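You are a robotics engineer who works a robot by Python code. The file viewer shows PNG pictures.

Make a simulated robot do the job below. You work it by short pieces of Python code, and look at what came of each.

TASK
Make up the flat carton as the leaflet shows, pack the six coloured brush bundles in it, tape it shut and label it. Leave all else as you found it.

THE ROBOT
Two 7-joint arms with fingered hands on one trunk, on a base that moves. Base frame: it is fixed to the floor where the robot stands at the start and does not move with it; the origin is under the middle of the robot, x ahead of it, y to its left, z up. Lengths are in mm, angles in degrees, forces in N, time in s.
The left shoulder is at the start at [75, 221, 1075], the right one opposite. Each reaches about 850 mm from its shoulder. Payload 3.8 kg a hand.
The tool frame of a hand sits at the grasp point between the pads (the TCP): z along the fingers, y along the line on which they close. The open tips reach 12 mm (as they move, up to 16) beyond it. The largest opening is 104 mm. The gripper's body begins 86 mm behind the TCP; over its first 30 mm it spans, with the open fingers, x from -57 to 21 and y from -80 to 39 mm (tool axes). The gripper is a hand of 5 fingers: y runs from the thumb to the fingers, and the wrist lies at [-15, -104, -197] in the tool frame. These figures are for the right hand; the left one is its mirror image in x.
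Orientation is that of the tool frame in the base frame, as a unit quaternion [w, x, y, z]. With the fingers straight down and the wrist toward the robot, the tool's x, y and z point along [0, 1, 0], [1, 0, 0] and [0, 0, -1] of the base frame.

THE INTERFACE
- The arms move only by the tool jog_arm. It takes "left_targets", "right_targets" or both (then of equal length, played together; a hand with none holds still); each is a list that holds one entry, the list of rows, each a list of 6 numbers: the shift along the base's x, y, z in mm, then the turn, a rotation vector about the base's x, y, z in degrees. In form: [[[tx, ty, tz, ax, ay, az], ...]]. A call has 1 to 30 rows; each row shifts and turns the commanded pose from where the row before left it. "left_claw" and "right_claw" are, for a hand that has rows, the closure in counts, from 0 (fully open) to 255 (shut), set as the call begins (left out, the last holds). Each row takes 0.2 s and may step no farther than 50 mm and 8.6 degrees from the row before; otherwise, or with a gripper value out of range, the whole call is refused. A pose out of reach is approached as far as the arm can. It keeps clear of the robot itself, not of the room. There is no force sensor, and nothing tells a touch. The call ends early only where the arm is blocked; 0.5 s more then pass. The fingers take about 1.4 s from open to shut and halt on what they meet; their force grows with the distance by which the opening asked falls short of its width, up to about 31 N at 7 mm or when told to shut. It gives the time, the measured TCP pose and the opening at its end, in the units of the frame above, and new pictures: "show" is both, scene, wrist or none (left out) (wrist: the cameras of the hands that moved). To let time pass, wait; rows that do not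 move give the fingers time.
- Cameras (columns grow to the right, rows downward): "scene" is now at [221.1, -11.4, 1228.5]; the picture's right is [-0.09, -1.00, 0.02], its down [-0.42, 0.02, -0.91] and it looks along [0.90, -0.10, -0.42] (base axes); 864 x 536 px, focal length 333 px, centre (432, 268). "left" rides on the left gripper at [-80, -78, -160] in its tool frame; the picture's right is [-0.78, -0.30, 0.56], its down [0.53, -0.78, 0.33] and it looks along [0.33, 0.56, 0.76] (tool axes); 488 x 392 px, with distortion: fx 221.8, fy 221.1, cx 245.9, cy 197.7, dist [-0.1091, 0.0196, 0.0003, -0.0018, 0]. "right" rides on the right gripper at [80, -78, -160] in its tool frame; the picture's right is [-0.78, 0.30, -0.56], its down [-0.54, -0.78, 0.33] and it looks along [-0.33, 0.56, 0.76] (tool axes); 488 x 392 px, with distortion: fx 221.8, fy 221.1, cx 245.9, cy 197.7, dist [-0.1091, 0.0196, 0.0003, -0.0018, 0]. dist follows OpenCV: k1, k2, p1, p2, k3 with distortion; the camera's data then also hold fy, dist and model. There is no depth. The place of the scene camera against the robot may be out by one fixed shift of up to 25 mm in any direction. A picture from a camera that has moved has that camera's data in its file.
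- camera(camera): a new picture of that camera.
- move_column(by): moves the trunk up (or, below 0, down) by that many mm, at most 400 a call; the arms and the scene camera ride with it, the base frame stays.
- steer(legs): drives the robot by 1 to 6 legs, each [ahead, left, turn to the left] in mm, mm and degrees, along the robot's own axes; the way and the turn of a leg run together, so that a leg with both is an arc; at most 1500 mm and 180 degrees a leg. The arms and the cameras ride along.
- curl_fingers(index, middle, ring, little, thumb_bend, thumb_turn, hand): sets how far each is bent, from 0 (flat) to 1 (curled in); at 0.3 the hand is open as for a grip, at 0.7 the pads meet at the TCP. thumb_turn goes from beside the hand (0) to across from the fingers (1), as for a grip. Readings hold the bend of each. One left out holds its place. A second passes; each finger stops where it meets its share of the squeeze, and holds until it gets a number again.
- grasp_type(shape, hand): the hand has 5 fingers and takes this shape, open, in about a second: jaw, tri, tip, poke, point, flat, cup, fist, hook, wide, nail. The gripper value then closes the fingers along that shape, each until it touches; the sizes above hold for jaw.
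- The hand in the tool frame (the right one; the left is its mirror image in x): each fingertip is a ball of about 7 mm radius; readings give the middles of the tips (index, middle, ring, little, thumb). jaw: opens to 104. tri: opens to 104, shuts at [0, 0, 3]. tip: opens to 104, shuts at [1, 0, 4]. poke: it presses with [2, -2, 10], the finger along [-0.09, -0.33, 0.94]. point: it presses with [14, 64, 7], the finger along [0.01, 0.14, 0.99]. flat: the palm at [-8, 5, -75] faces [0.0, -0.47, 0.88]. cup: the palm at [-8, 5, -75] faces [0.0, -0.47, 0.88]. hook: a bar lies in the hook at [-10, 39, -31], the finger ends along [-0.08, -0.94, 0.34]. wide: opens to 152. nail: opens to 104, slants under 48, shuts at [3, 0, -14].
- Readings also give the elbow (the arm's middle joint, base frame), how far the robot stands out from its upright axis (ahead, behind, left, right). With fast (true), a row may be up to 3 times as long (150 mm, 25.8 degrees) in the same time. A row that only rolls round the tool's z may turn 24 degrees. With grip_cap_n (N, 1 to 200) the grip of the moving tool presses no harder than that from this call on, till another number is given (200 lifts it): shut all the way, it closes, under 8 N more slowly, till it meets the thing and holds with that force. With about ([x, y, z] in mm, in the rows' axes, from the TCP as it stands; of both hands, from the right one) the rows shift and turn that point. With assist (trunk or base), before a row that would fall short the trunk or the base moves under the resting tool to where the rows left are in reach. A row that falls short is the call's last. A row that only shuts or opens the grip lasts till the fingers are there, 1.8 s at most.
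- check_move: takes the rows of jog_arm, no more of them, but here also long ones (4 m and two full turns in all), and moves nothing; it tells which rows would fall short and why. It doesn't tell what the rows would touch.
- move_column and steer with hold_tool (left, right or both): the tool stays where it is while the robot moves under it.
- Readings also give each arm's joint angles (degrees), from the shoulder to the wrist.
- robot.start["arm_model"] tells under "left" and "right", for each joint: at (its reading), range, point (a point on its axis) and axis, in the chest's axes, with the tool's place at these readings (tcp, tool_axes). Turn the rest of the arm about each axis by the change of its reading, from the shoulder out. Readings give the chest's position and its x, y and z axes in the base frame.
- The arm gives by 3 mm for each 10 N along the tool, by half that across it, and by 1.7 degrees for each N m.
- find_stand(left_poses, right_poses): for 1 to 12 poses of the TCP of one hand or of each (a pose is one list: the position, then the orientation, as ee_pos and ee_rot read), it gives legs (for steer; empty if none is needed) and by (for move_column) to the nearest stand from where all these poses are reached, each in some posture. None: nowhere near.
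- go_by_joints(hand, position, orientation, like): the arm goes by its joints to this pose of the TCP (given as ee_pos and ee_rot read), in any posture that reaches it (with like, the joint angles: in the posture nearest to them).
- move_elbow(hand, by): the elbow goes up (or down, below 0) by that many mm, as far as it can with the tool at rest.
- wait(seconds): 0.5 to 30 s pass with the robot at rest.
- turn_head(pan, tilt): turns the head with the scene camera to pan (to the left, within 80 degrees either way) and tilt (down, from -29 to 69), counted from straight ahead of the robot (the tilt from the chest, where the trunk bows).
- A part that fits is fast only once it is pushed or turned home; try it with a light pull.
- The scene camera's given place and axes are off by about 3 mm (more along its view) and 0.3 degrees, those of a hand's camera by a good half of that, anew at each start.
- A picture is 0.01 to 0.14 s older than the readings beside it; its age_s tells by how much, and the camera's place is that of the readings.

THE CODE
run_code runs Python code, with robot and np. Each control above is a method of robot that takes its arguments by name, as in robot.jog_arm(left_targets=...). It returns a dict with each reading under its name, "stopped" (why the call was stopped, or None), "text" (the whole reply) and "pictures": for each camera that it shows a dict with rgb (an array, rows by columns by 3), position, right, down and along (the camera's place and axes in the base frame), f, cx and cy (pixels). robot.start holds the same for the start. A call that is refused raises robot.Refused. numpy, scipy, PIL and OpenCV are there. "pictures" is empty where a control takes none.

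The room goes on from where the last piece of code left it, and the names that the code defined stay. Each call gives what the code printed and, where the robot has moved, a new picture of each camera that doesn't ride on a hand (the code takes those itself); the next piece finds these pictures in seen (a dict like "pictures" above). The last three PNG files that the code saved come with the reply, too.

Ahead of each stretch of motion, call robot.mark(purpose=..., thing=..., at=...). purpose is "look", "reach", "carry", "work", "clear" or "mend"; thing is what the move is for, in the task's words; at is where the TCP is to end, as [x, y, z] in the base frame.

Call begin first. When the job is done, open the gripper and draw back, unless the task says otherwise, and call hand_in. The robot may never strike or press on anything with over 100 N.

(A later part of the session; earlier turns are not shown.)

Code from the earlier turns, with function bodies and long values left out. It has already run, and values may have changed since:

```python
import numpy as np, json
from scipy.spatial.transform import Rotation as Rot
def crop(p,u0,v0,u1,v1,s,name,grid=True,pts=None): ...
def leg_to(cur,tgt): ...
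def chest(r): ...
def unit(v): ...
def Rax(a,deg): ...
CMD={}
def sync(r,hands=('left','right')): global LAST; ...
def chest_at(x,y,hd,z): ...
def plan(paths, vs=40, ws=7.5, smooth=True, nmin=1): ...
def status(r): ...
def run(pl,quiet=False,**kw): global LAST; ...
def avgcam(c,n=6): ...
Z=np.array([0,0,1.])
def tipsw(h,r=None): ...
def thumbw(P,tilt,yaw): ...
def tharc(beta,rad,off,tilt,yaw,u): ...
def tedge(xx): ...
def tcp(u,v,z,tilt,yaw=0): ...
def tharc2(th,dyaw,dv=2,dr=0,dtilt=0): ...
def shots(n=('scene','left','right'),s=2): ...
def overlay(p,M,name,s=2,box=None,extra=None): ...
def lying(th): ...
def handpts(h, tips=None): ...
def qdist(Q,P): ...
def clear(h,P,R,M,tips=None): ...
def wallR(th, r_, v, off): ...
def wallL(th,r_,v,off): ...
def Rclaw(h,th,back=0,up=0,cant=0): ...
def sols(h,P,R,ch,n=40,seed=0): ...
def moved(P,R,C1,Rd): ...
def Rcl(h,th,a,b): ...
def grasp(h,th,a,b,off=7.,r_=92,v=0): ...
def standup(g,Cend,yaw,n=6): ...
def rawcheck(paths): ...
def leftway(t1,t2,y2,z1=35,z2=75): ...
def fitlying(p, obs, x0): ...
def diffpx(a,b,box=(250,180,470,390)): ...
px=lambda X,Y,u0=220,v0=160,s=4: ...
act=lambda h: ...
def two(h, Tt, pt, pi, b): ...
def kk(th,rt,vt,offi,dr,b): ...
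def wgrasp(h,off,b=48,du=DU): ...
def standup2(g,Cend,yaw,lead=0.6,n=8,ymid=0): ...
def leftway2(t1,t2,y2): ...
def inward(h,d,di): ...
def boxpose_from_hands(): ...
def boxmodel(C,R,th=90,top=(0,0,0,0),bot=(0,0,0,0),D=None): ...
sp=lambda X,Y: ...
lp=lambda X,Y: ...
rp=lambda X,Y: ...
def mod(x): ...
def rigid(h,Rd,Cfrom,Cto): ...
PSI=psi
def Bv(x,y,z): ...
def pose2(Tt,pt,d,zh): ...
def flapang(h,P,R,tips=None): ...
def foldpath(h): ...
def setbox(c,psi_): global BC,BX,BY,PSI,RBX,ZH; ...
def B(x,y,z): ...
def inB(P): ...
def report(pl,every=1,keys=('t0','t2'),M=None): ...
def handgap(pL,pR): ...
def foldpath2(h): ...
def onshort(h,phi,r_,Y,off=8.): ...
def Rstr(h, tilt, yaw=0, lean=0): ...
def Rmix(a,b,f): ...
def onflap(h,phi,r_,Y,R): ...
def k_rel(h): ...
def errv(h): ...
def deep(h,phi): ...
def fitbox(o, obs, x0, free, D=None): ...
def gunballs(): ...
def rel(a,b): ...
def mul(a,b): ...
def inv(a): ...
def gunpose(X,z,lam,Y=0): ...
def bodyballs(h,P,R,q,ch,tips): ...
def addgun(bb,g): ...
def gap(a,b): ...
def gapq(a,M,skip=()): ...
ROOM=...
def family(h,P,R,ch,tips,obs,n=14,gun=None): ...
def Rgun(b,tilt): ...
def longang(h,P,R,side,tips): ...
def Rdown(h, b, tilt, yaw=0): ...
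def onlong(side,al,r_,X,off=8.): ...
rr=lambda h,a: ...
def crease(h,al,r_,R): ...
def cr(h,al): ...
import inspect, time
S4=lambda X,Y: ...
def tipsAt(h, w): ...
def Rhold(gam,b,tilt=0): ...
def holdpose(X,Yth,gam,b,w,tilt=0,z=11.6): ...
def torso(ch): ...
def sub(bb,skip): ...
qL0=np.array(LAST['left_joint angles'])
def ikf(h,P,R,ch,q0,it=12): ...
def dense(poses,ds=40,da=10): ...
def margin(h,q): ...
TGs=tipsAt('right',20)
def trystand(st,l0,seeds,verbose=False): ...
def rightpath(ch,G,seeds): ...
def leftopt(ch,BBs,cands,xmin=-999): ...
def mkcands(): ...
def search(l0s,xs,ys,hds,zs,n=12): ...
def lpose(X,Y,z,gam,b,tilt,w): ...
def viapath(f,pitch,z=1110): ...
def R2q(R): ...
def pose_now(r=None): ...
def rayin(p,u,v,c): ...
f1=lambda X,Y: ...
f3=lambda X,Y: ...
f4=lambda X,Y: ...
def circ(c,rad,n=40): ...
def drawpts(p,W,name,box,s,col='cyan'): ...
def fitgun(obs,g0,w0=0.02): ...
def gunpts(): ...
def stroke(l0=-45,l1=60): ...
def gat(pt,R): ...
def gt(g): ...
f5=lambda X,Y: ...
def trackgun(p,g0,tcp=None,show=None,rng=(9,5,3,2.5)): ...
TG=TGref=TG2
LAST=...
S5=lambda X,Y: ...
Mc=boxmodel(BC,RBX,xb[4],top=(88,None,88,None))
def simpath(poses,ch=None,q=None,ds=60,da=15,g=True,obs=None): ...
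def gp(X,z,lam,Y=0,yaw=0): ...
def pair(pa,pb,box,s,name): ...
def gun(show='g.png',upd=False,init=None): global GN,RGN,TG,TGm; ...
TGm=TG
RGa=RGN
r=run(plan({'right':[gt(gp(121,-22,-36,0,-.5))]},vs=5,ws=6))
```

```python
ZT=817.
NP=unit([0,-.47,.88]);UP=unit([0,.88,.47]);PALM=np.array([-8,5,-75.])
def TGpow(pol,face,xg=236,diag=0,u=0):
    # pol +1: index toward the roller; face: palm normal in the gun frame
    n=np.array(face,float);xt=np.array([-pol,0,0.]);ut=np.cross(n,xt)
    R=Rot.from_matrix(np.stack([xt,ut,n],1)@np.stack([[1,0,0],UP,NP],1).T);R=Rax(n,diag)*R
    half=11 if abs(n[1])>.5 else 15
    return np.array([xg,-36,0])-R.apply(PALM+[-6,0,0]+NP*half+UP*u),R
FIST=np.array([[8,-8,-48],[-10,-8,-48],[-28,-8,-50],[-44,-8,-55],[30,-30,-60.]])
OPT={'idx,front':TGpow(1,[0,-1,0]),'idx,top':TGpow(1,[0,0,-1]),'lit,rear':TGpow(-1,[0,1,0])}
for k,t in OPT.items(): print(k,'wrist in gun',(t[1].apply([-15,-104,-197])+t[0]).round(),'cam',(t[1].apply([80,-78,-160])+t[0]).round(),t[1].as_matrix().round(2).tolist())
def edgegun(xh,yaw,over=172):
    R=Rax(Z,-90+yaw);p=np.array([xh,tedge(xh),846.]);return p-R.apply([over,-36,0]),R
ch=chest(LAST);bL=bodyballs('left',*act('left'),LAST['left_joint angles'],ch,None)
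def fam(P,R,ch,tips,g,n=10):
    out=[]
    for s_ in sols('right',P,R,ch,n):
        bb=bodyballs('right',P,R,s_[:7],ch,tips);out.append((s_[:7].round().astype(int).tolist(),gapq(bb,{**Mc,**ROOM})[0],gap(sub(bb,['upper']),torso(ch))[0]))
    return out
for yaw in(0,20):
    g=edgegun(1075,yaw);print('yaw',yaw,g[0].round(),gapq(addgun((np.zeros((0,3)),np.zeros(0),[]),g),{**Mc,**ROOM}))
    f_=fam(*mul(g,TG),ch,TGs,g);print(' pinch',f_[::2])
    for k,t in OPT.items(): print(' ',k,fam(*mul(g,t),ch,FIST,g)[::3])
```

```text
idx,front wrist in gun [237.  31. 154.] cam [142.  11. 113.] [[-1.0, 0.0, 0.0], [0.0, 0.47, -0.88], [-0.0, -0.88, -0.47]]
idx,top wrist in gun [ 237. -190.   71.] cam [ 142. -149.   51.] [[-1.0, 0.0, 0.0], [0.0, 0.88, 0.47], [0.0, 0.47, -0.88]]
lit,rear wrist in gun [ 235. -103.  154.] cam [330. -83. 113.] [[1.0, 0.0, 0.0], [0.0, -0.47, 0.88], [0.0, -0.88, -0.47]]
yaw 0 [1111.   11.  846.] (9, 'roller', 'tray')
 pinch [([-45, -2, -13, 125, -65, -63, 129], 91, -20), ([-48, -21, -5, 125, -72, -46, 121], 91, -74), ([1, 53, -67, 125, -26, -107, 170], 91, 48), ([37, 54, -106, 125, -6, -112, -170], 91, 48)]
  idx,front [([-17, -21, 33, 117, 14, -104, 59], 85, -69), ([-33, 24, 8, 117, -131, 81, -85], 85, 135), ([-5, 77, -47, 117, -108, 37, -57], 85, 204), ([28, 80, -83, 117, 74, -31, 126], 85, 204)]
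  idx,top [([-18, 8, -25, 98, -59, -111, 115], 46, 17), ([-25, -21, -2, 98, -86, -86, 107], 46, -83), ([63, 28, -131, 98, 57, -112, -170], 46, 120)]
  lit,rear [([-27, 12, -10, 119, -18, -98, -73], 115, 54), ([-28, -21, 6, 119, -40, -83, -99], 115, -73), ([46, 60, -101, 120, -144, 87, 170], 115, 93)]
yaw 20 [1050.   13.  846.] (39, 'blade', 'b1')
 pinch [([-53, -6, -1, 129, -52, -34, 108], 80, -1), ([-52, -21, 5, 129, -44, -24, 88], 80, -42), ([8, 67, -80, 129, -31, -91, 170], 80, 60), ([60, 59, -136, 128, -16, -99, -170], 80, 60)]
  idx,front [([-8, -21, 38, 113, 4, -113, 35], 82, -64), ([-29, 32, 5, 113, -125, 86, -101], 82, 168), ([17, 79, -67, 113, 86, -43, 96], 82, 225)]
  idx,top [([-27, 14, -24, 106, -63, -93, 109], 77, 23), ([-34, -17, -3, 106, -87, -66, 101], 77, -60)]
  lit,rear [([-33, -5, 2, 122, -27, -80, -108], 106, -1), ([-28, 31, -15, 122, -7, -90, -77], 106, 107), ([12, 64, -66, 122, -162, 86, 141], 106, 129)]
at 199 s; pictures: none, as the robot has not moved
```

```python
def topgun(kind,dy,s,over=176):
    # kind 'near': handle leaves over the near edge at X=s ; 'right': over the right end at Y=s
    yaw=PSI+(-90 if kind=='near' else 0)+dy;R=Rax(Z,yaw);p=B(s,-93.5,5+29) if kind=='near' else B(133.5,s,5+29)
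    return p-R.apply([over,-36,0]),R
E0=(np.zeros((0,3)),np.zeros(0),[])
for kind,dy,s in[('near',0,78),('near',15,92),('right',0,20),('right',-15,-5)]:
    g=topgun(kind,dy,s);print(kind,dy,'roller',inB(g[0]).round(),'com',inB(g[0]+g[1].apply([120,-47,0])).round(),gap(addgun(E0,g),bL))
    def fam2(P,R,tips):
        out=[]
        for s_ in sols('right',P,R,ch,12):
            q=s_[:7].copy()
            if q[5]>0: q[4]+=180 if q[4]<0 else -180;q[5]*=-1;q[6]+=180 if q[6]<0 else -180
            bb=bodyballs('right',P,R,q,ch,tips);out.append((q.round().astype(int).tolist(),gapq(bb,{**Mc,**ROOM})[0],gap(sub(bb,['upper']),torso(ch))[0],gap(bb,bL)[0]))
        return out[::3]
    print('  pinch',fam2(*mul(g,TG),TGs))
    for k,t in OPT.items(): print('  ',k,fam2(*mul(g,t),FIST))
```

```text
near 0 roller [[114.  82.  34.]] com [[ 67. -37.  34.]] (31, 'roll', 'f3')
  pinch []
   idx,front [([21, 37, -19, 115, 73, -113, 103], 27, 213, 117), ([21, 37, -19, 115, 73, -113, 103], 27, 213, 117), ([61, 64, -71, 115, 99, -80, 105], 27, 269, 117), ([-53, 132, 31, 115, 132, -50, 89], 27, 269, 117)]
   idx,top [([-1, 5, -35, 122, -66, -105, 67], 15, 28, -3), ([-12, -13, -26, 122, -80, -86, 62], 15, -61, -3), ([104, 20, -134, 122, 58, -113, 163], 15, 156, -3)]
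   lit,rear [([2, -18, -12, 127, -45, -113, -135], 18, -42, 109), ([2, -21, -11, 127, -48, -111, -138], 18, -55, 109), ([52, 49, -67, 127, 45, -113, -56], 18, 179, 109)]
near 15 roller [[81. 86. 34.]] com [[ 67. -42.  34.]] (30, 'roll', 'f3')
  pinch []
   idx,front [([30, 43, -27, 107, 79, -113, 87], 23, 244, 135), ([65, 61, -74, 107, 101, -88, 87], 23, 290, 135)]
   idx,top [([-7, 12, -29, 129, -55, -90, 61], 20, 45, 25), ([-18, -15, -18, 129, -69, -67, 49], 20, -70, 25), ([95, 38, -129, 129, 28, -113, 142], 20, 146, 25)]
   lit,rear [([5, -7, -9, 128, -28, -113, -144], 16, 8, 134), ([3, -21, -4, 128, -40, -106, -155], 16, -48, 134), ([42, 53, -55, 128, 39, -107, -79], 16, 211, 134), ([-50, 145, 30, 128, 73, -60, -48], 16, 216, 134)]
right 0 roller [[-42.  56.  34.]] com [[78.  9. 34.]] (38, 'blade', 'f3')
  pinch [([39, 6, 10, 76, 53, -99, -21], 21, 165, 178), ([40, 28, -16, 76, 81, -81, -13], 21, 224, 178)]
   idx,front [([70, -14, 32, 28, -49, -113, -36], 27, 187, 124), ([76, -19, 61, 28, -78, -107, -39], 27, 181, 124)]
   idx,top [([24, -21, 27, 97, 27, -73, -61], 16, 36, 121), ([22, 37, -24, 97, 53, -37, -12], 16, 213, 121), ([39, 53, -52, 97, 52, -22, 10], 16, 269, 121), ([85, 57, -111, 97, -6, -10, 94], 16, 298, 121)]
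   lit,rear [([36, 6, -5, 85, 20, -96, 157], 18, 150, 179), ([55, 39, -52, 85, 60, -74, -177], 18, 260, 185), ([83, 46, -93, 85, 81, -56, -170], 18, 287, 185), ([83, 46, -93, 85, 81, -56, -170], 18, 287, 185)]
right -15 roller [[-27.  75.  34.]] com [[77. -1. 34.]] (41, 'roll', 'f3')
  pinch [([28, -1, 18, 96, 42, -99, -12], 22, 110, 171), ([25, 32, -9, 96, 73, -73, 4], 22, 209, 171), ([95, 63, -111, 96, 134, -28, -10], 22, 305, 171)]
   idx,front [([75, 23, -73, 51, 76, -113, 10], 29, 251, 134)]
   idx,top [([7, 22, -8, 110, 26, -46, -2], 14, 137, 104), ([9, 32, -15, 110, 25, -43, 10], 14, 177, 104), ([15, 44, -27, 110, 21, -38, 28], 14, 226, 104), ([63, 64, -87, 110, 2, -31, 80], 14, 277, 104)]
   lit,rear [([28, 6, -3, 97, 13, -99, 170], 18, 126, 178), ([34, 29, -25, 97, 36, -90, -170], 18, 212, 178), ([47, 44, -47, 97, 52, -78, -158], 18, 262, 178), ([55, 48, -58, 97, 57, -74, -155], 18, 276, 178)]
at 199 s; pictures: none, as the robot has not moved
```

```python
def stroke(l0=-35,l1=58): return [(146,-50,l0),(146,3,l0+5),(110,17,-10),(0,17,0),(-110,17,10),(-146,3,l1-10),(-146,-50,l1),(-150,-55,30)]
def strokeq(t,ch,S,tips,seeds,parts=None):
    G=dense([gunpose(*s) for s in S],60,15);out=[]
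    for q in seeds:
        q,e=ikf('right',*mul(G[0],t),ch,q,40)
        if e>1: continue
        mg=99;gp_=(999,);Q=[]
        for i,g in enumerate(G):
            P,R=mul(g,t);q,e=ikf('right',P,R,ch,q,15)
            if e>1: mg=-1;break
            mg=min(mg,margin('right',q).min(),q[3]-20);Q.append(q)
            if i%2==0 or i==len(G)-1:
                bb=bodyballs('right',P,R,q,ch,tips);gp_=min(gp_,gap(sub(bb,['upper']),torso(ch)),gapq(bb,ROOM))
        if mg>0: out.append((round(min(mg*3,gp_[0])),round(mg),gp_,Q[0].round().astype(int).tolist(),Q[-2].round().astype(int).tolist()))
    return max(out) if out else None
t0=time.time()
for k,t in OPT.items():
    res=[]
    sd=[s_[:7] for s_ in sols('right',*mul(gunpose(146,-50,-35),t),chest_at(850,-450,95,1250),10)][::3]
    for x in(700,770,840,910):
        for y in(-440,-520,-600):
            for hd in(85,100,115):
                for z in(1220,1300):
                    b=strokeq(t,chest_at(x,y,hd,z),stroke(),FIST,sd[:3])
                    if b: res.append((b[0],(x,y,hd,z),b[1:]))
    res.sort(reverse=True);print(k,len(res),round(time.time()-t0))
    for r_ in res[:6]: print('  ',r_)
```

```text
idx,front 32 9
   (75, (770, -600, 100, 1300), (25, (150, 'f3', 'leaf'), [62, 49, -57, 52, 99, -12, -88], [66, 12, -98, 102, -45, -89, -34]))
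   (64, (840, -600, 115, 1300), (21, (150, 'f3', 'leaf'), [27, 65, -22, 77, 38, -17, -28], [48, 13, -78, 98, -58, -85, -45]))
   (62, (770, -600, 100, 1220), (21, (128, 'wrist', 'head'), [62, 53, -39, 66, 70, -26, -65], [74, 12, -90, 113, -39, -92, -45]))
   (58, (910, -600, 115, 1220), (19, (150, 'f3', 'leaf'), [36, 62, -17, 90, 33, -35, -26], [74, 2, -86, 92, -39, -95, -46]))
   (51, (840, -600, 115, 1220), (17, (142, 'wrist', 'head'), [35, 29, 26, 87, 36, -53, -77], [47, 9, -65, 109, -60, -80, -63]))
   (50, (700, -600, 100, 1300), (17, (141, 'fore', 'torso'), [63, 47, -49, 39, 123, -22, -120], [51, 26, -86, 115, -56, -80, -40]))
idx,top 0 10
lit,rear 4 22
   (10, (910, -440, 100, 1220), (3, (39, 'wrist', 'head'), [24, 50, -11, 96, -33, 33, -144], [101, -8, -94, 111, -160, 74, -39]))
   (10, (910, -600, 100, 1220), (3, (151, 'f1', 'leaf'), [67, 17, 10, 32, -77, 66, -149], [90, 3, -86, 95, -160, 52, -61]))
   (10, (840, -520, 85, 1220), (3, (86, 'fore', 'head'), [63, 10, 3, 40, -76, 69, -144], [99, -2, -93, 111, -160, 54, -49]))
   (9, (840, -600, 115, 1220), (3, (131, 'wrist', 'head'), [47, 37, 27, 50, -73, 71, -139], [115, 32, -109, 122, -161, 55, -33]))
at 199 s; pictures: none, as the robot has not moved
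```

```python
def torso(ch):
    c,C=ch;pts=[c+C@np.array([0,y,z]) for y in(-55,55) for z in(-20,-130,-350)]+[c+C@np.array([75,0,190])]+[c+C@np.array([70,y,-240]) for y in(-115,-60,0,60,115)]
    return np.array(pts),np.array([100]*6+[105.]+[28]*5),['torso']*6+['head']+['waist']*5
def rpath(t,ch,G,tips,seeds):
    out=[]
    for q in seeds:
        q,e=ikf('right',*mul(G[0],t),ch,q,40)
        if e>1: continue
        mg=99;gp_=(999,);Q=[];BBs=[]
        for i,g in enumerate(G):
            P,R=mul(g,t);q,e=ikf('right',P,R,ch,q,15)
            if e>1: mg=-1;break
            mg=min(mg,margin('right',q).min(),q[3]-20);Q.append(q)
            if i%2==0 or i==len(G)-1:
                bb=addgun(bodyballs('right',P,R,q,ch,tips),g);BBs.append((inB(g[0])[0][0],bb));gp_=min(gp_,gap(sub(bb,['upper']),torso(ch)),gapq(bb,ROOM))
        if mg>0: out.append((round(min(mg*3,gp_[0])),round(mg),gp_,Q,BBs))
    return max(out,key=lambda a:a[0]) if out else None
def lopt(ch,BBs,cands,xmin=-999):
    best=None;sh=ch[0]+ch[1]@[40,221,0];ALL=[b for X,b in BBs if X>=xmin];ALL=(np.vstack([b[0] for b in ALL]),np.concatenate([b[1] for b in ALL]),sum([b[2] for b in ALL],[]))
    for nm,(P,R),T in cands:
        d=np.linalg.norm(R.apply([15,-104,-197])+P-sh)
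        if d>605 or d<295: continue
        for q0 in(qL0,[70,70,-80,100,-40,70,100],[20,30,-10,100,40,-40,0]):
            q,e=ikf('left',P,R,ch,q0,25)
            if e>1: continue
            bb=bodyballs('left',P,R,q,ch,T);g_=min(gap(bb,ALL),gap(sub(bb,['upper']),torso(ch)));sc=min(g_[0],3*margin('left',q).min())
            if best is None or sc>best[0]: best=(round(sc),nm,g_,q.round().astype(int).tolist())
    return best
c2=[(('far',X,gam,b,t),*holdpose(X,70,gam,b,11,tilt=t)) for X in(-105,) for gam in(-10,-30,-55) for b in(0,-25) for t in(-15,-35)]
tp=OPT['idx,front'];S2=stroke(-35,55)[3:];G2_=dense([gunpose(*s) for s in S2],60,15)
sd=[[50,45,-50,100,0,-40,-40],[70,40,-90,100,-20,-40,0],[30,30,-10,110,0,-60,-70]]
t0=time.time();res=[]
for x in(480,560,640,720,800,880):
    for y in(-430,-490,-550):
        for hd in(60,75,90,105):
            for z in(1290,1370):
                c_=chest_at(x,y,hd,z);b=rpath(tp,c_,G2_,FIST,sd[:2])
                if not b or b[0]<10: continue
                l=lopt(c_,b[4],c2)
                if l: res.append((min(b[0],l[0]),(x,y,hd,z),b[1],b[2],b[3][0].round().astype(int).tolist(),b[3][-3].round().astype(int).tolist(),l))
res.sort(key=lambda a:-a[0]);print(len(res),time.time()-t0)
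for r_ in res[:16]: print(r_)
```

```text
58 23.998570680618286
(30, (480, -490, 60, 1370), 18, (83, 'fore', 'waist'), [64, 39, -72, 82, -30, 1, 12], [41, 36, -100, 114, -93, -51, -12], (30, ('far', -105, -30, -25, -35), (30, 'f0', 'blade'), [33, 33, -46, 77, -65, 36, 131]))
(30, (480, -550, 60, 1290), 17, (136, 'wrist', 'waist'), [89, 34, -87, 74, -4, 0, 1], [61, 32, -101, 120, -72, -51, -21], (30, ('far', -105, -30, -25, -35), (30, 'f0', 'blade'), [45, 37, -45, 78, -67, 41, 141]))
(30, (480, -550, 60, 1370), 29, (119, 'fore', 'waist'), [66, 26, -68, 63, -32, 7, 9], [45, 29, -98, 104, -91, -48, -7], (30, ('far', -105, -30, -25, -35), (30, 'f0', 'blade'), [40, 27, -44, 58, -60, 45, 122]))
(30, (560, -490, 60, 1370), 19, (52, 'wrist', 'torso'), [69, 37, -81, 91, -25, -13, 10], [51, 20, -114, 110, -79, -65, -22], (30, ('far', -105, -30, -25, -35), (30, 'f0', 'blade'), [25, 46, -43, 86, -54, 37, 125]))
(30, (560, -490, 75, 1370), 11, (46, 'wrist', 'torso'), [67, 59, -81, 106, -27, -22, 16], [49, 28, -113, 116, -77, -75, -28], (30, ('far', -105, -30, -25, -35), (30, 'f0', 'blade'), [38, 25, -50, 69, -63, 48, 124]))
(30, (560, -550, 60, 1290), 21, (96, 'wrist', 'waist'), [88, 30, -87, 83, -2, -13, -2], [71, 14, -112, 115, -60, -67, -26], (30, ('far', -105, -30, -25, -35), (30, 'f0', 'blade'), [39, 50, -42, 87, -56, 43, 135]))
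(30, (560, -550, 60, 1370), 31, (97, 'wrist', 'torso'), [69, 25, -78, 73, -27, -7, 10], [53, 14, -110, 100, -77, -61, -16], (30, ('far', -105, -30, -25, -35), (30, 'f0', 'blade'), [34, 40, -43, 69, -52, 46, 120]))
(30, (560, -550, 75, 1290), 11, (76, 'fore', 'waist'), [60, 47, -52, 100, 23, -24, -44], [29, 29, -77, 123, -76, -46, -45], (30, ('far', -105, -30, -25, -35), (30, 'f0', 'blade'), [51, 26, -48, 68, -64, 53, 133]))
(30, (560, -550, 75, 1370), 22, (103, 'wrist', 'torso'), [68, 49, -80, 91, -27, -17, 15], [53, 25, -110, 107, -73, -71, -22], (30, ('far', -105, -30, -25, -35), (30, 'f0', 'blade'), [48, 15, -48, 44, -59, 58, 115]))
(30, (640, -550, 60, 1290), 27, (56, 'wrist', 'waist'), [66, 17, -60, 88, 17, -27, -47], [40, 5, -92, 107, -72, -48, -45], (30, ('far', -105, -30, -25, -35), (30, 'f0', 'blade'), [30, 62, -36, 91, -43, 46, 126]))
(30, (640, -550, 60, 1370), 21, (65, 'wrist', 'torso'), [71, 20, -84, 79, -22, -18, 7], [57, -2, -117, 92, -66, -70, -20], (30, ('far', -105, -30, -25, -35), (30, 'f0', 'blade'), [26, 50, -39, 75, -44, 50, 114]))
(30, (640, -550, 75, 1290), 18, (78, 'wrist', 'waist'), [58, 37, -50, 104, 12, -34, -41], [43, 15, -91, 113, -69, -61, -48], (30, ('far', -105, -30, -25, -35), (30, 'f0', 'blade'), [48, 38, -48, 75, -55, 56, 129]))
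(30, (640, -550, 75, 1370), 27, (80, 'wrist', 'torso'), [71, 41, -84, 95, -21, -28, 9], [58, 8, -116, 99, -63, -79, -25], (30, ('far', -105, -30, -25, -35), (30, 'f0', 'blade'), [44, 27, -48, 54, -54, 61, 114]))
(30, (720, -490, 90, 1370), 14, (35, 'wrist', 'torso'), [67, 59, -85, 123, -20, -54, 7], [58, 0, -120, 99, -55, -100, -34], (30, ('far', -105, -30, -25, -35), (30, 'f0', 'blade'), [44, 24, -52, 58, -55, 67, 114]))
(30, (720, -550, 60, 1290), 12, (36, 'fore', 'waist'), [64, 7, -60, 89, 6, -34, -42], [49, -11, -103, 95, -65, -61, -42], (30, ('far', -105, -30, -25, -35), (30, 'f0', 'blade'), [17, 73, -29, 92, -29, 51, 115]))
(30, (720, -550, 75, 1290), 21, (60, 'wrist', 'waist'), [57, 25, -53, 104, 2, -43, -38], [51, -2, -99, 101, -63, -71, -46], (30, ('far', -105, -30, -25, -35), (30, 'f0', 'blade'), [46, 49, -47, 77, -46, 60, 123]))
at 199 s; pictures: none, as the robot has not moved
```

```python
c1=[('H1',act('left'),tipsAt('left',29))]
sd=[[62,49,-57,52,99,-12,-88],[35,29,26,87,36,-53,-77],[60,40,-50,60,30,-20,-30]]
t0=time.time();res=[]
for l0 in(-35,):
  G_=dense([gunpose(*s) for s in stroke(l0,55)],60,15)
  for x in(680,740,800):
    for y in(-470,-510,-550):
        for hd in(72,82,92):
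            for z in(1290,1360):
                c_=chest_at(x,y,hd,z);b=rpath(tp,c_,G_,FIST,sd[:2])
                if not b or b[0]<10: continue
                l1=lopt(c_,b[4],c1,20);l=lopt(c_,b[4],c2[4:10])
                if l and l1: res.append((min(b[0],l[0],l1[0]),b[0],(x,y,hd,z),b[1],b[2],b[3][0].round().astype(int).tolist(),b[3][-3].round().astype(int).tolist(),l1[2:],l[1:]))
res.sort(key=lambda a:(-a[0],-a[1]));print(len(res),time.time()-t0)
for r_ in res[:10]: print(r_)
```

```text
24 10.512001037597656
(33, 60, (740, -550, 82, 1290), 20, (86, 'wrist', 'torso'), [69, 26, -53, 40, 104, -20, -106], [60, -3, -105, 100, -55, -83, -43], ((81, 'f3', 'roller'), [82, 31, -84, 77, -63, 78, 97]), (('far', -105, -30, -25, -35), (33, 'f0', 'blade'), [52, 39, -51, 68, -48, 66, 122]))
(33, 52, (740, -550, 92, 1290), 17, (87, 'roll', 'leafside'), [65, 49, -61, 60, 95, -13, -83], [68, 3, -109, 105, -49, -94, -41], ((81, 'f3', 'roller'), [84, 14, -86, 62, -62, 82, 91]), (('far', -105, -30, -25, -35), (33, 'f0', 'blade'), [59, 21, -52, 52, -55, 74, 119]))
(33, 46, (740, -510, 82, 1290), 16, (46, 'wrist', 'torso'), [68, 40, -65, 61, 92, -13, -81], [68, -7, -114, 104, -48, -95, -41], ((81, 'f3', 'roller'), [66, 32, -63, 89, -79, 86, 107]), (('far', -105, -30, -25, -35), (33, 'f0', 'blade'), [46, 46, -49, 81, -49, 61, 125]))
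(33, 45, (800, -550, 92, 1290), 15, (87, 'roll', 'leafside'), [69, 47, -70, 66, 53, -11, -35], [65, -8, -106, 92, -48, -91, -42], ((81, 'f3', 'roller'), [83, 23, -85, 68, -62, 84, 89]), (('far', -105, -30, -25, -35), (33, 'f0', 'blade'), [61, 27, -54, 50, -50, 79, 116]))
(33, 44, (800, -510, 92, 1290), 15, (75, 'wrist', 'torso'), [52, 51, -49, 80, 44, -19, -35], [58, -8, -105, 96, -54, -93, -48], ((81, 'f3', 'roller'), [82, 30, -85, 82, -63, 80, 95]), (('far', -105, -30, -25, -35), (33, 'f0', 'blade'), [54, 35, -52, 67, -50, 73, 120]))
(33, 37, (740, -510, 92, 1360), 17, (37, 'fore', 'waist'), [48, 47, -51, 60, 105, -9, -100], [25, 6, -87, 96, -84, -69, -46], ((81, 'f3', 'roller'), [63, 14, -71, 65, -82, 84, 92]), (('far', -105, -30, -25, -35), (33, 'f0', 'blade'), [49, 20, -53, 49, -55, 72, 111]))
(33, 36, (740, -510, 72, 1290), 13, (36, 'wrist', 'torso'), [70, 17, -57, 40, 104, -21, -107], [58, -10, -109, 101, -56, -82, -44], ((81, 'f3', 'roller'), [60, 47, -58, 99, -78, 83, 111]), (('far', -105, -30, -25, -35), (33, 'f0', 'blade'), [32, 61, -39, 92, -42, 55, 122]))
(33, 36, (800, -510, 82, 1360), 12, (36, 'fore', 'waist'), [59, 28, -65, 50, 99, -7, -93], [31, -11, -96, 79, -80, -69, -41], ((81, 'f3', 'roller'), [56, 38, -65, 84, -80, 83, 95]), (('far', -105, -30, -25, -35), (33, 'f0', 'blade'), [39, 42, -47, 64, -47, 71, 111]))
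(33, 33, (800, -470, 92, 1290), 11, (39, 'fore', 'torso'), [32, 46, -23, 92, 42, -28, -48], [46, -8, -101, 98, -66, -89, -56], ((81, 'f3', 'roller'), [81, 35, -85, 93, -64, 77, 100]), (('far', -105, -30, -25, -35), (33, 'f0', 'blade'), [47, 42, -50, 80, -50, 68, 123]))
(32, 32, (680, -510, 82, 1290), 11, (45, 'wrist', 'torso'), [64, 37, -50, 51, 107, -23, -107], [53, 10, -103, 115, -64, -81, -50], ((81, 'f3', 'roller'), [68, 22, -66, 81, -82, 84, 110]), (('far', -105, -30, -25, -35), (33, 'f0', 'blade'), [47, 38, -49, 81, -56, 57, 130]))
at 199 s; pictures: none, as the robot has not moved
```

```python
COM=np.array([120,-47,0.])
def topgun2(yawB,cx,cy):
    R=Rax(Z,PSI+yawB);return B(cx,cy,34)-R.apply(COM),R
def best(P,R,c_,tips):
    out=[]
    for s_ in sols('right',P,R,c_,10):
        q=s_[:7].copy()
        if q[5]>0: q[4]+=180 if q[4]<0 else -180;q[5]*=-1;q[6]+=180 if q[6]<0 else -180
        bb=bodyballs('right',P,R,q,c_,tips);gs=(gapq(bb,{**Mc,**ROOM})[0],gap(sub(bb,['upper']),torso(c_))[0],gap(bb,bL)[0])
        out.append((round(min(margin('right',q).min(),q[3]-15,gs[1]/2)),q.round().astype(int).tolist(),gs))
    return max(out) if out else None
for yb,cx,cy in[(-45,78,-42),(-55,78,-40),(-65,72,-40)]:
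    g=topgun2(yb,cx,cy);print(yb,inB(g[0]).round(),inB(g[0]+g[1].apply([181,-36,0])).round(),gap(addgun(E0,g),bL))
    for st in[(828,-459,94,1300),(770,-525,88,1290)]:
        c_=chest_at(*st);print('  ',st,'pinch',best(*mul(g,TG),c_,TGs),'palm',best(*mul(g,tp),c_,FIST))
```

```text
-45 [[26. 76. 34.]] [[129. -77.  34.]] (40, 'roll', 'f3')
   (828, -459, 94, 1300) pinch (14, [4, 79, -19, 130, 46, -35, 77], (18, 255, 166)) palm (16, [78, 51, -86, 88, 101, -99, 51], (22, 292, 150))
   (770, -525, 88, 1290) pinch (35, [41, 69, -47, 109, 70, -36, 49], (18, 295, 166)) palm (15, [89, 33, -100, 56, 107, -100, 30], (22, 272, 150))
-55 [[48. 85. 34.]] [[122. -84.  34.]] (40, 'roll', 'f3')
   (828, -459, 94, 1300) pinch (7, [42, 85, -62, 137, 25, -41, 108], (20, 227, 159)) palm (19, [74, 55, -81, 94, 101, -96, 62], (16, 296, 154))
   (770, -525, 88, 1290) pinch (26, [27, 66, -34, 118, 49, -43, 70], (20, 275, 159)) palm (17, [86, 39, -95, 65, 107, -98, 44], (16, 280, 154))
-65 [[64. 89. 34.]] [[108. -91.  34.]] (33, 'roll', 'f3')
   (828, -459, 94, 1300) pinch None palm (23, [69, 59, -77, 101, 102, -92, 75], (15, 295, 147))
   (770, -525, 88, 1290) pinch (19, [30, 69, -41, 125, 32, -50, 94], (17, 256, 146)) palm (19, [83, 45, -90, 76, 107, -96, 58], (15, 287, 147))
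at 199 s; pictures: none, as the robot has not moved
```

```python
GL=topgun2(-55,80,-46)
def tilted(g,ang,piv=(-12,0,-28),lift=0,inw=0):
    p=g[0]+g[1].apply(piv);R=g[1]*Rax([0,1,0],-ang);return p+Z*lift+g[1].apply([inw,0,0])-R.apply(piv),R
gA=tilted(GL,62,lift=45,inw=40);print(inB(gA[0]))
g1=gp(160,-25,-30);g2=(B(175,20,62),Rmix(gp(0,0,-15)[1],gA[1],.25))
print(rawcheck({'right':[gt(g1),gt(g2)]}))
robot.mark(purpose='mend',thing='tape gun',at=[float(v) for v in gt(GL)[0]])
r=run(plan({'right':[gt(g1),gt(g2)]},vs=25,ws=7))
if not r['stopped']:
    r=robot.steer(legs=[leg_to(pose_now(),(770,-530,88))],hold_tool='left');LAST=r;sync(r);status(r)
print(pose_now(),r['chest position'],inB(tipsw('left')),r['right_fingertips']);gun(upd=True)
```

```text
[[54.8 72.  74.7]]
every row is in reach

t 201.0 stopped: None
  left [ 759.6  -67.  1035.8] err [1.4 0.2 3.9] [ 0.2 -0.1 -0.1] w 42.3 bend [0.55, 0.53, 0.53, 0.53, 0.55, 1.0] q [ 62  32 -61  93 -80  92 101] elb [ 459. -236. 1178.]
  right [1061.5  130.4 1246.6] err [-0.2 -1.6 -0.6] [-0.2 -0.1 -0. ] w 12.6 bend [0.65, 0.67, 0.69, 0.7, 0.63, 1.0] q [ 45  50 -11  92  98 -70 -83] elb [1254. -264. 1180.]
t 203.6 stopped: None
  left [ 759.7  -67.5 1035.9] err [0. 0. 0.] [0. 0. 0.] w 42.1 bend [0.55, 0.53, 0.53, 0.53, 0.55, 1.0] q [ 67  23 -62  75 -81  92  98] elb [ 467. -249. 1193.]
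  right [1062.5   32.  1247.2] err [0. 0. 0.] [0. 0. 0.] w 12.7 bend [0.65, 0.66, 0.68, 0.7, 0.63, 1.0] q [ 45  50 -11  92  98 -70 -83] elb [1220. -380. 1177.]
[771.4, -532.6, 88.1] [770.5, -557.0, 1296.6] [[-88.3 -27.1  12.3]
 [-72.7 -24.6  12.1]
 [-55.9 -22.5  17.7]
 [-41.9 -21.1  29.9]
 [-96.6  26.7  13.6]] [[4.6, 13.9, 3.9], [-10.0, 12.9, 2.9], [-26.3, 10.9, 0.4], [-43.1, 10.1, -12.8], [0.9, -16.9, 3.0]]
gun med 0.35 TG [196.6 -44.4   2.2] drot vs TG [ 0.9  1.8 -6.4]
 roller in B [133.7 -53.5  47.2] cmd [121.3 -52.9  62. ] lean -14.8 axis dX -40.7 dZ 7.6 deg
at 204 s; pictures: scene, g.png
```

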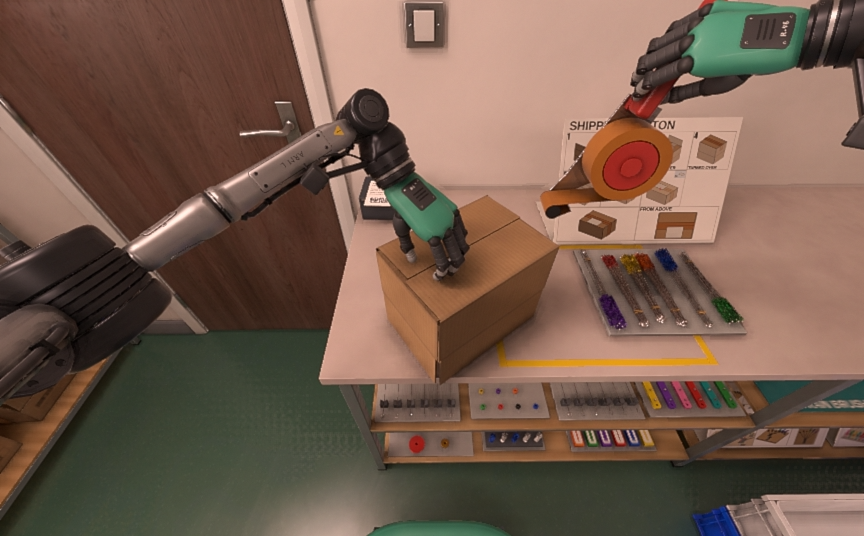

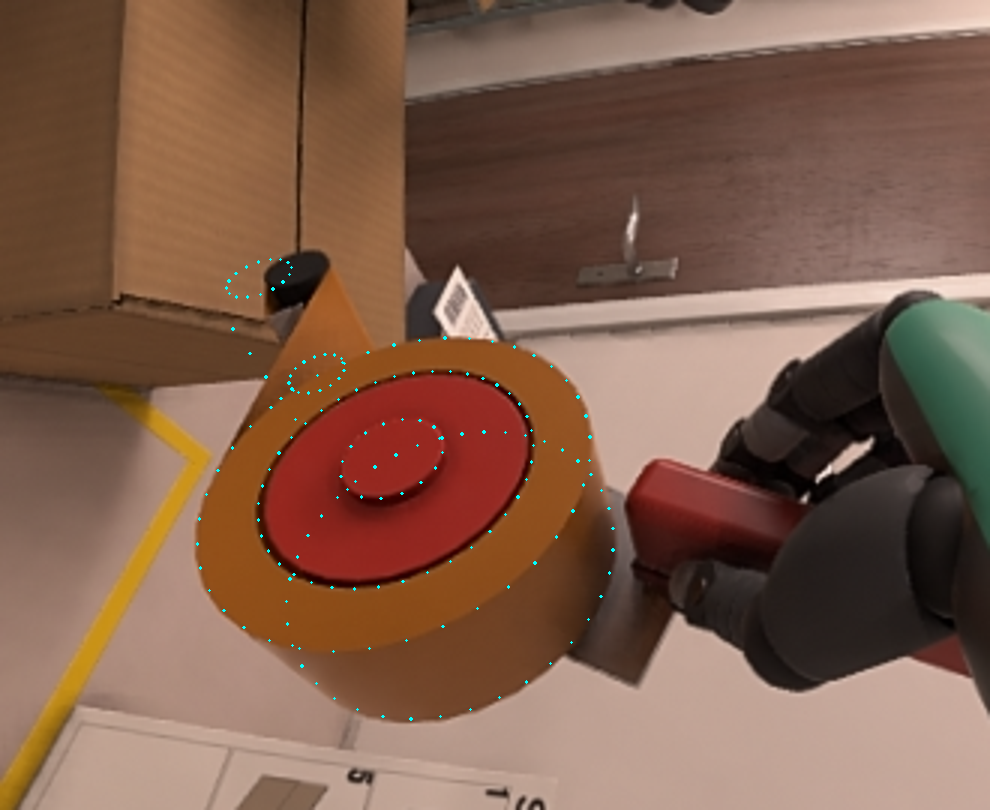

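```python
TG=TGm=(np.array([191.,-35.7,-.3]),Rot.from_rotvec(np.radians([-1,6,.6]))*TGref[1]);gun(upd=True)
sa=avgcam('scene');crop(sa,525,80,690,235,7,'c1.png');drawpts(sa,GN[1].apply(gunpts())+GN[0],'c2.png',(525,80,690,235),6)
```

```text
gun med 0.22 TG [193.8 -34.7   0.6] drot vs TG [ 1.8  1.5 -0.3]
 roller in B [129.8 -44.9  56.6] cmd [124.8 -49.2  61. ] lean -18.6 axis dX -42.0 dZ 6.9 deg
at 204 s; pictures: g.png, c1.png, c2.png
```

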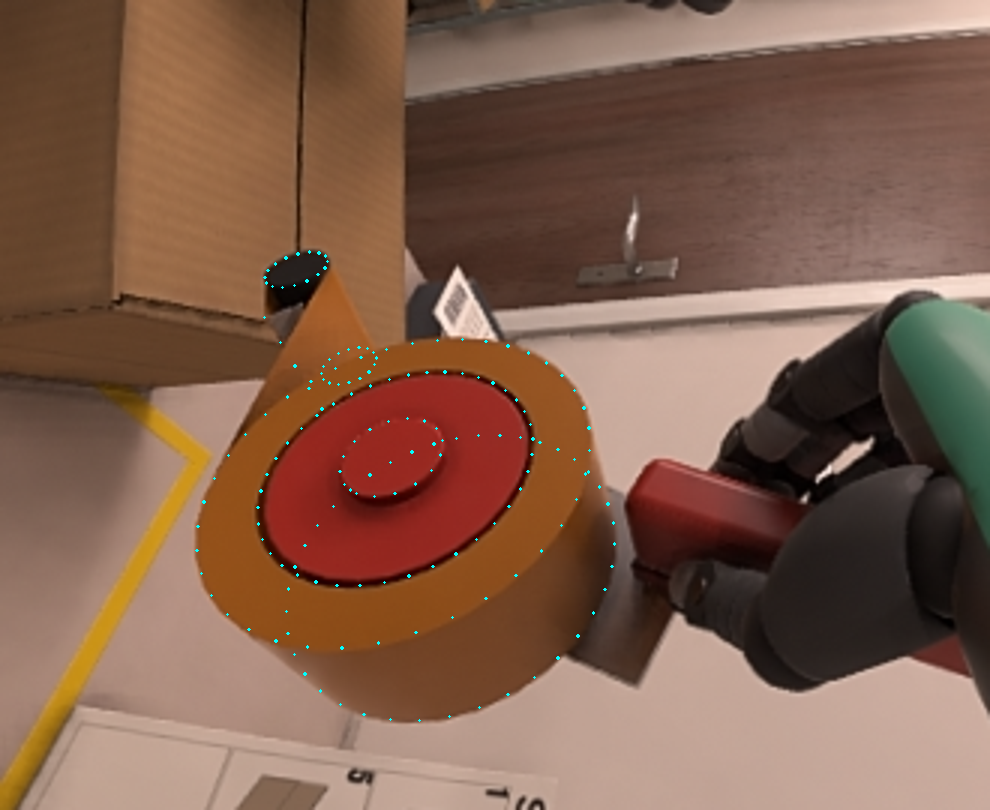

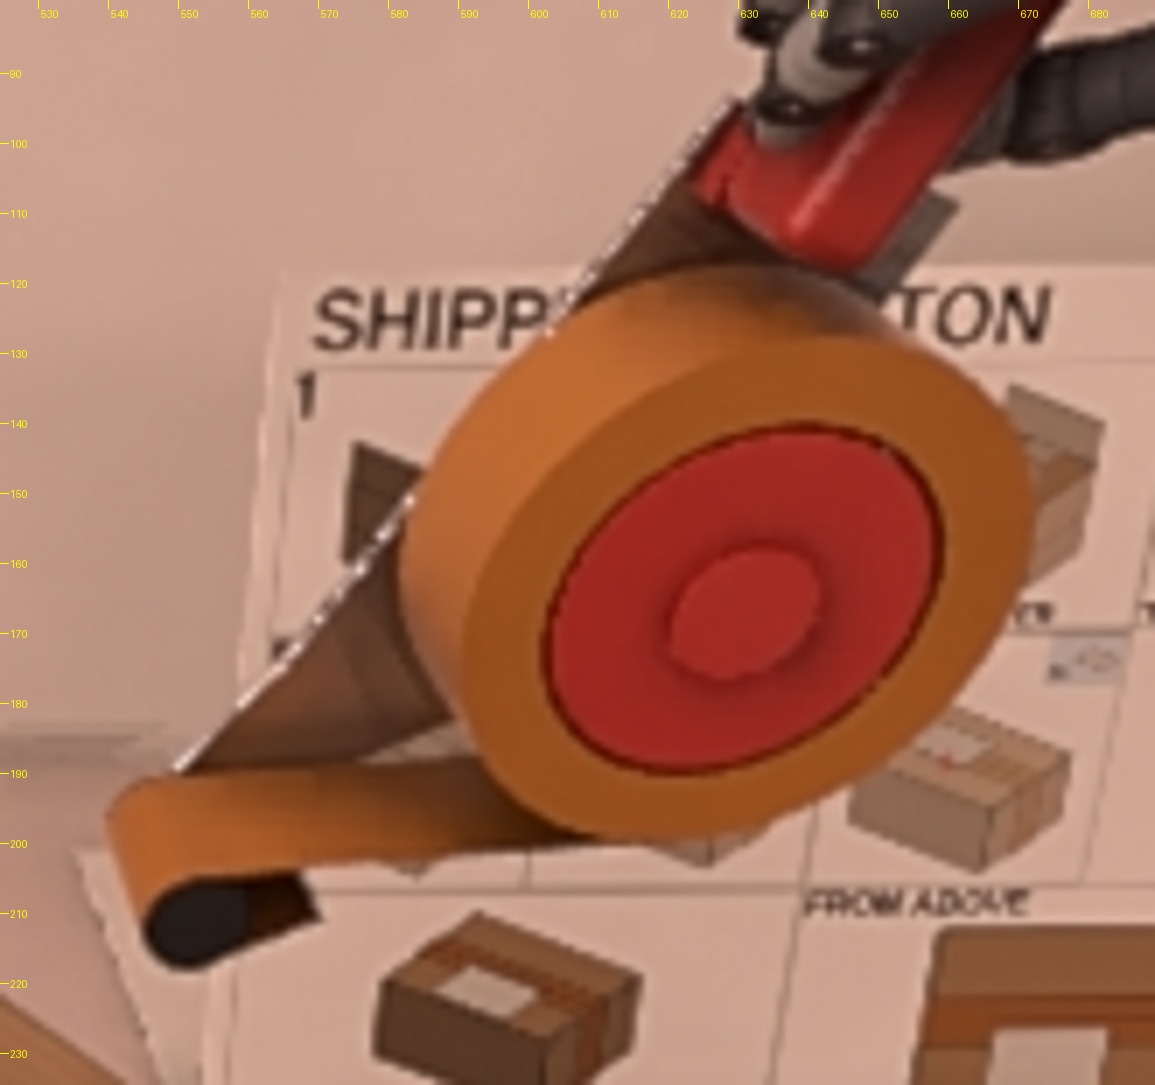

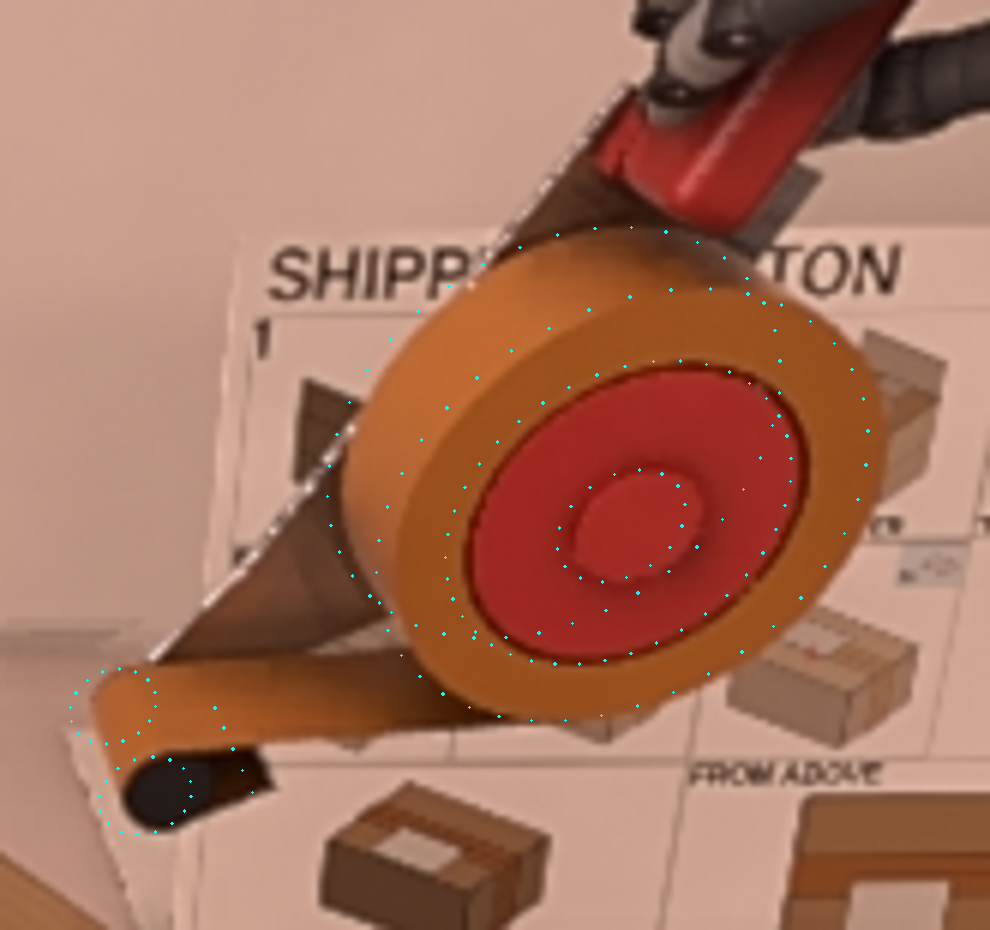

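```python
OFF=np.array([5.5,-1,0])
def sh(g): return g[0]-OFF,g[1]
GP=[(B(100,15,85),Rmix(GN[1],gA[1],.55)),sh(tilted(GL,58,lift=35,inw=36)),sh(tilted(GL,40,lift=14,inw=20)),sh(tilted(GL,20,lift=7,inw=8)),sh(tilted(GL,7,lift=3,inw=2))]
print(rawcheck({'right':[gt(g) for g in GP+[sh(GL)]]}))
simpath([GN]+GP+[sh(GL)],ds=60,da=18)
```

```text
every row is in reach

[130. -45.  57.] [ 46.  50. -11.  92.  98. -70. -83.] 0.0 (39, 'roller', 't0') 249 144 (280, 'fore', 'torso')
[122. -30.  64.] [ 45.  54. -15. 101.  86. -63. -61.] 0.0 (43, 'roller', 't0') 257 132 (286, 'fore', 'torso')
[115. -15.  71.] [ 50.  55. -21. 108.  70. -63. -37.] 0.0 (48, 'roller', 't0') 266 123 (291, 'fore', 'torso')
[107.   0.  78.] [ 57.  52. -28. 112.  55. -72. -15.] 0.0 (54, 'roller', 't0') 274 116 (280, 'cam', 'head')
[100.  15.  85.] [ 65.  45. -35. 111.  44. -85.   0.] 0.0 (60, 'roller', 't2') 283 111 (259, 'cam', 'head')
[83. 36. 79.] [ 70.  36. -41. 107.  35. -98.  15.] 0.0 (54, 'roller', 't2') 292 92 (239, 'wrist', 'head')
[66. 57. 72.] [  75.   27.  -46.  100.   29. -110.   27.] 0.2 (47, 'roller', 't2') 303 63 (235, 'fore', 'head')
[50. 78. 66.] [  99.   26.  -76.   88.   52. -108.   53.] 0.0 (41, 'roller', 't2') 286 29 (226, 'fore', 'head')
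[47. 81. 58.] [  93.   36.  -72.   98.   53. -101.   58.] 0.1 (31, 'roller', 't2') 280 29 (240, 'fore', 'head')
[45. 84. 49.] [ 86.  45. -69. 106.  53. -92.  63.] 0.1 (21, 'roller', 't2') 272 27 (255, 'wrist', 'head')
[45. 85. 46.] [ 78.  55. -67. 113.  54. -80.  67.] 0.1 (17, 'roller', 't2') 268 29 (273, 'wrist', 'head')
[44. 85. 43.] [ 70.  64. -65. 117.  53. -65.  72.] 0.1 (13, 'roller', 't2') 264 32 (278, 'fore', 'torso')
[45. 84. 38.] [ 59.  72. -65. 117.  49. -42.  79.] 0.0 (7, 'roller', 't2') 227 35 (284, 'fore', 'torso')
[46. 83. 34.] [ 53.  74. -66. 116.  44. -30.  85.] 0.0 (-3, 'plate', 't2') 189 38 (289, 'fore', 'torso')
at 204 s; pictures: scene
```

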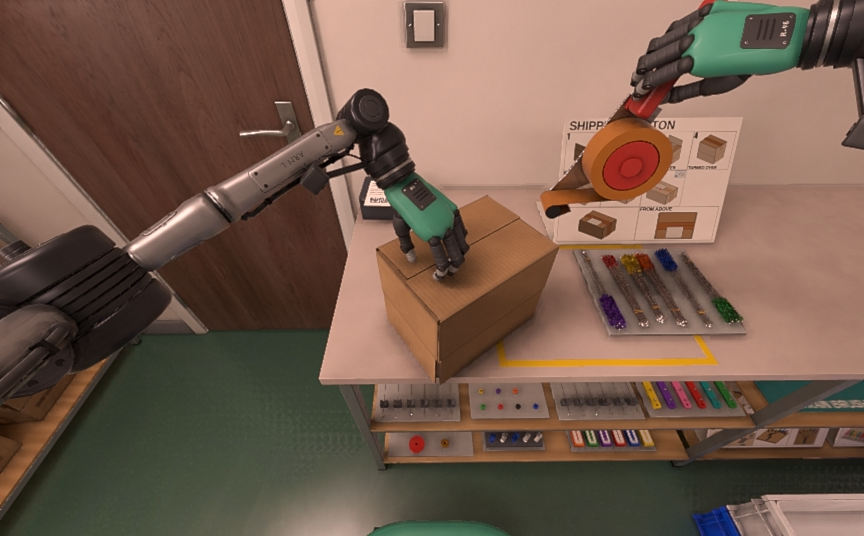

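```python
def yawed(g,a): return g[0],Rax(Z,a)*g[1]
g50=yawed(sh(tilted(GL,50,lift=28,inw=34)),16)
GP=[(B(100,15,78),Rmix(GN[1],g50[1],.55)),g50,yawed(sh(tilted(GL,34,lift=12,inw=18)),4),sh(tilted(GL,18,lift=6,inw=7))]
print(rawcheck({'right':[gt(g) for g in GP+[sh(GL)]]}))
Pl,Rl=CMD['left']
r=run(plan({'right':[gt(g) for g in GP],'left':[(Pl-[0,0,3.5],Rl)]*4},vs=30,ws=7))
print(inB(tipsw('left')),r['right_fingertips']);gun()
sa=avgcam('scene');drawpts(sa,GN[1].apply(gunpts())+GN[0]+OFF,'c2.png',(420,130,640,300),5)
```

```text
every row is in reach

t 207.6 stopped: None
  left [ 758.6  -69.2 1035.5] err [-1.1 -1.7  3.1] [ 0.  -0.1  0.1] w 42.4 bend [0.55, 0.53, 0.53, 0.53, 0.54, 1.0] q [ 66  23 -62  75 -81  92  98] elb [ 467. -249. 1193.]
  right [ 984.2  -14.9 1124.6] err [ 2.1 -0.7  2.1] [ 0.4  0.1 -0.3] w 12.3 bend [0.66, 0.66, 0.67, 0.7, 0.63, 1.0] q [ 33  43 -20 117  38 -81  53] elb [1186. -393. 1123.]
[[-90.1 -27.9  11.9]
 [-74.6 -25.4  11.7]
 [-57.7 -23.2  17.3]
 [-43.8 -21.7  29.6]
 [-98.6  26.   13.2]] [[6.1, 12.6, 3.0], [-10.0, 12.9, 2.9], [-27.9, 11.3, -0.4], [-43.1, 9.1, -13.0], [-2.3, -18.4, 3.0]]
gun med 1.02 TG [193.9 -37.7   0.1] drot vs TG [ 0.1 -0.   1.1]
 roller in B [52.6 87.5 46. ] cmd [44.5 85.1 42.3] lean -59.8 axis dX -10.2 dZ 72.2 deg
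at 208 s; pictures: scene, g.png, c2.png
```

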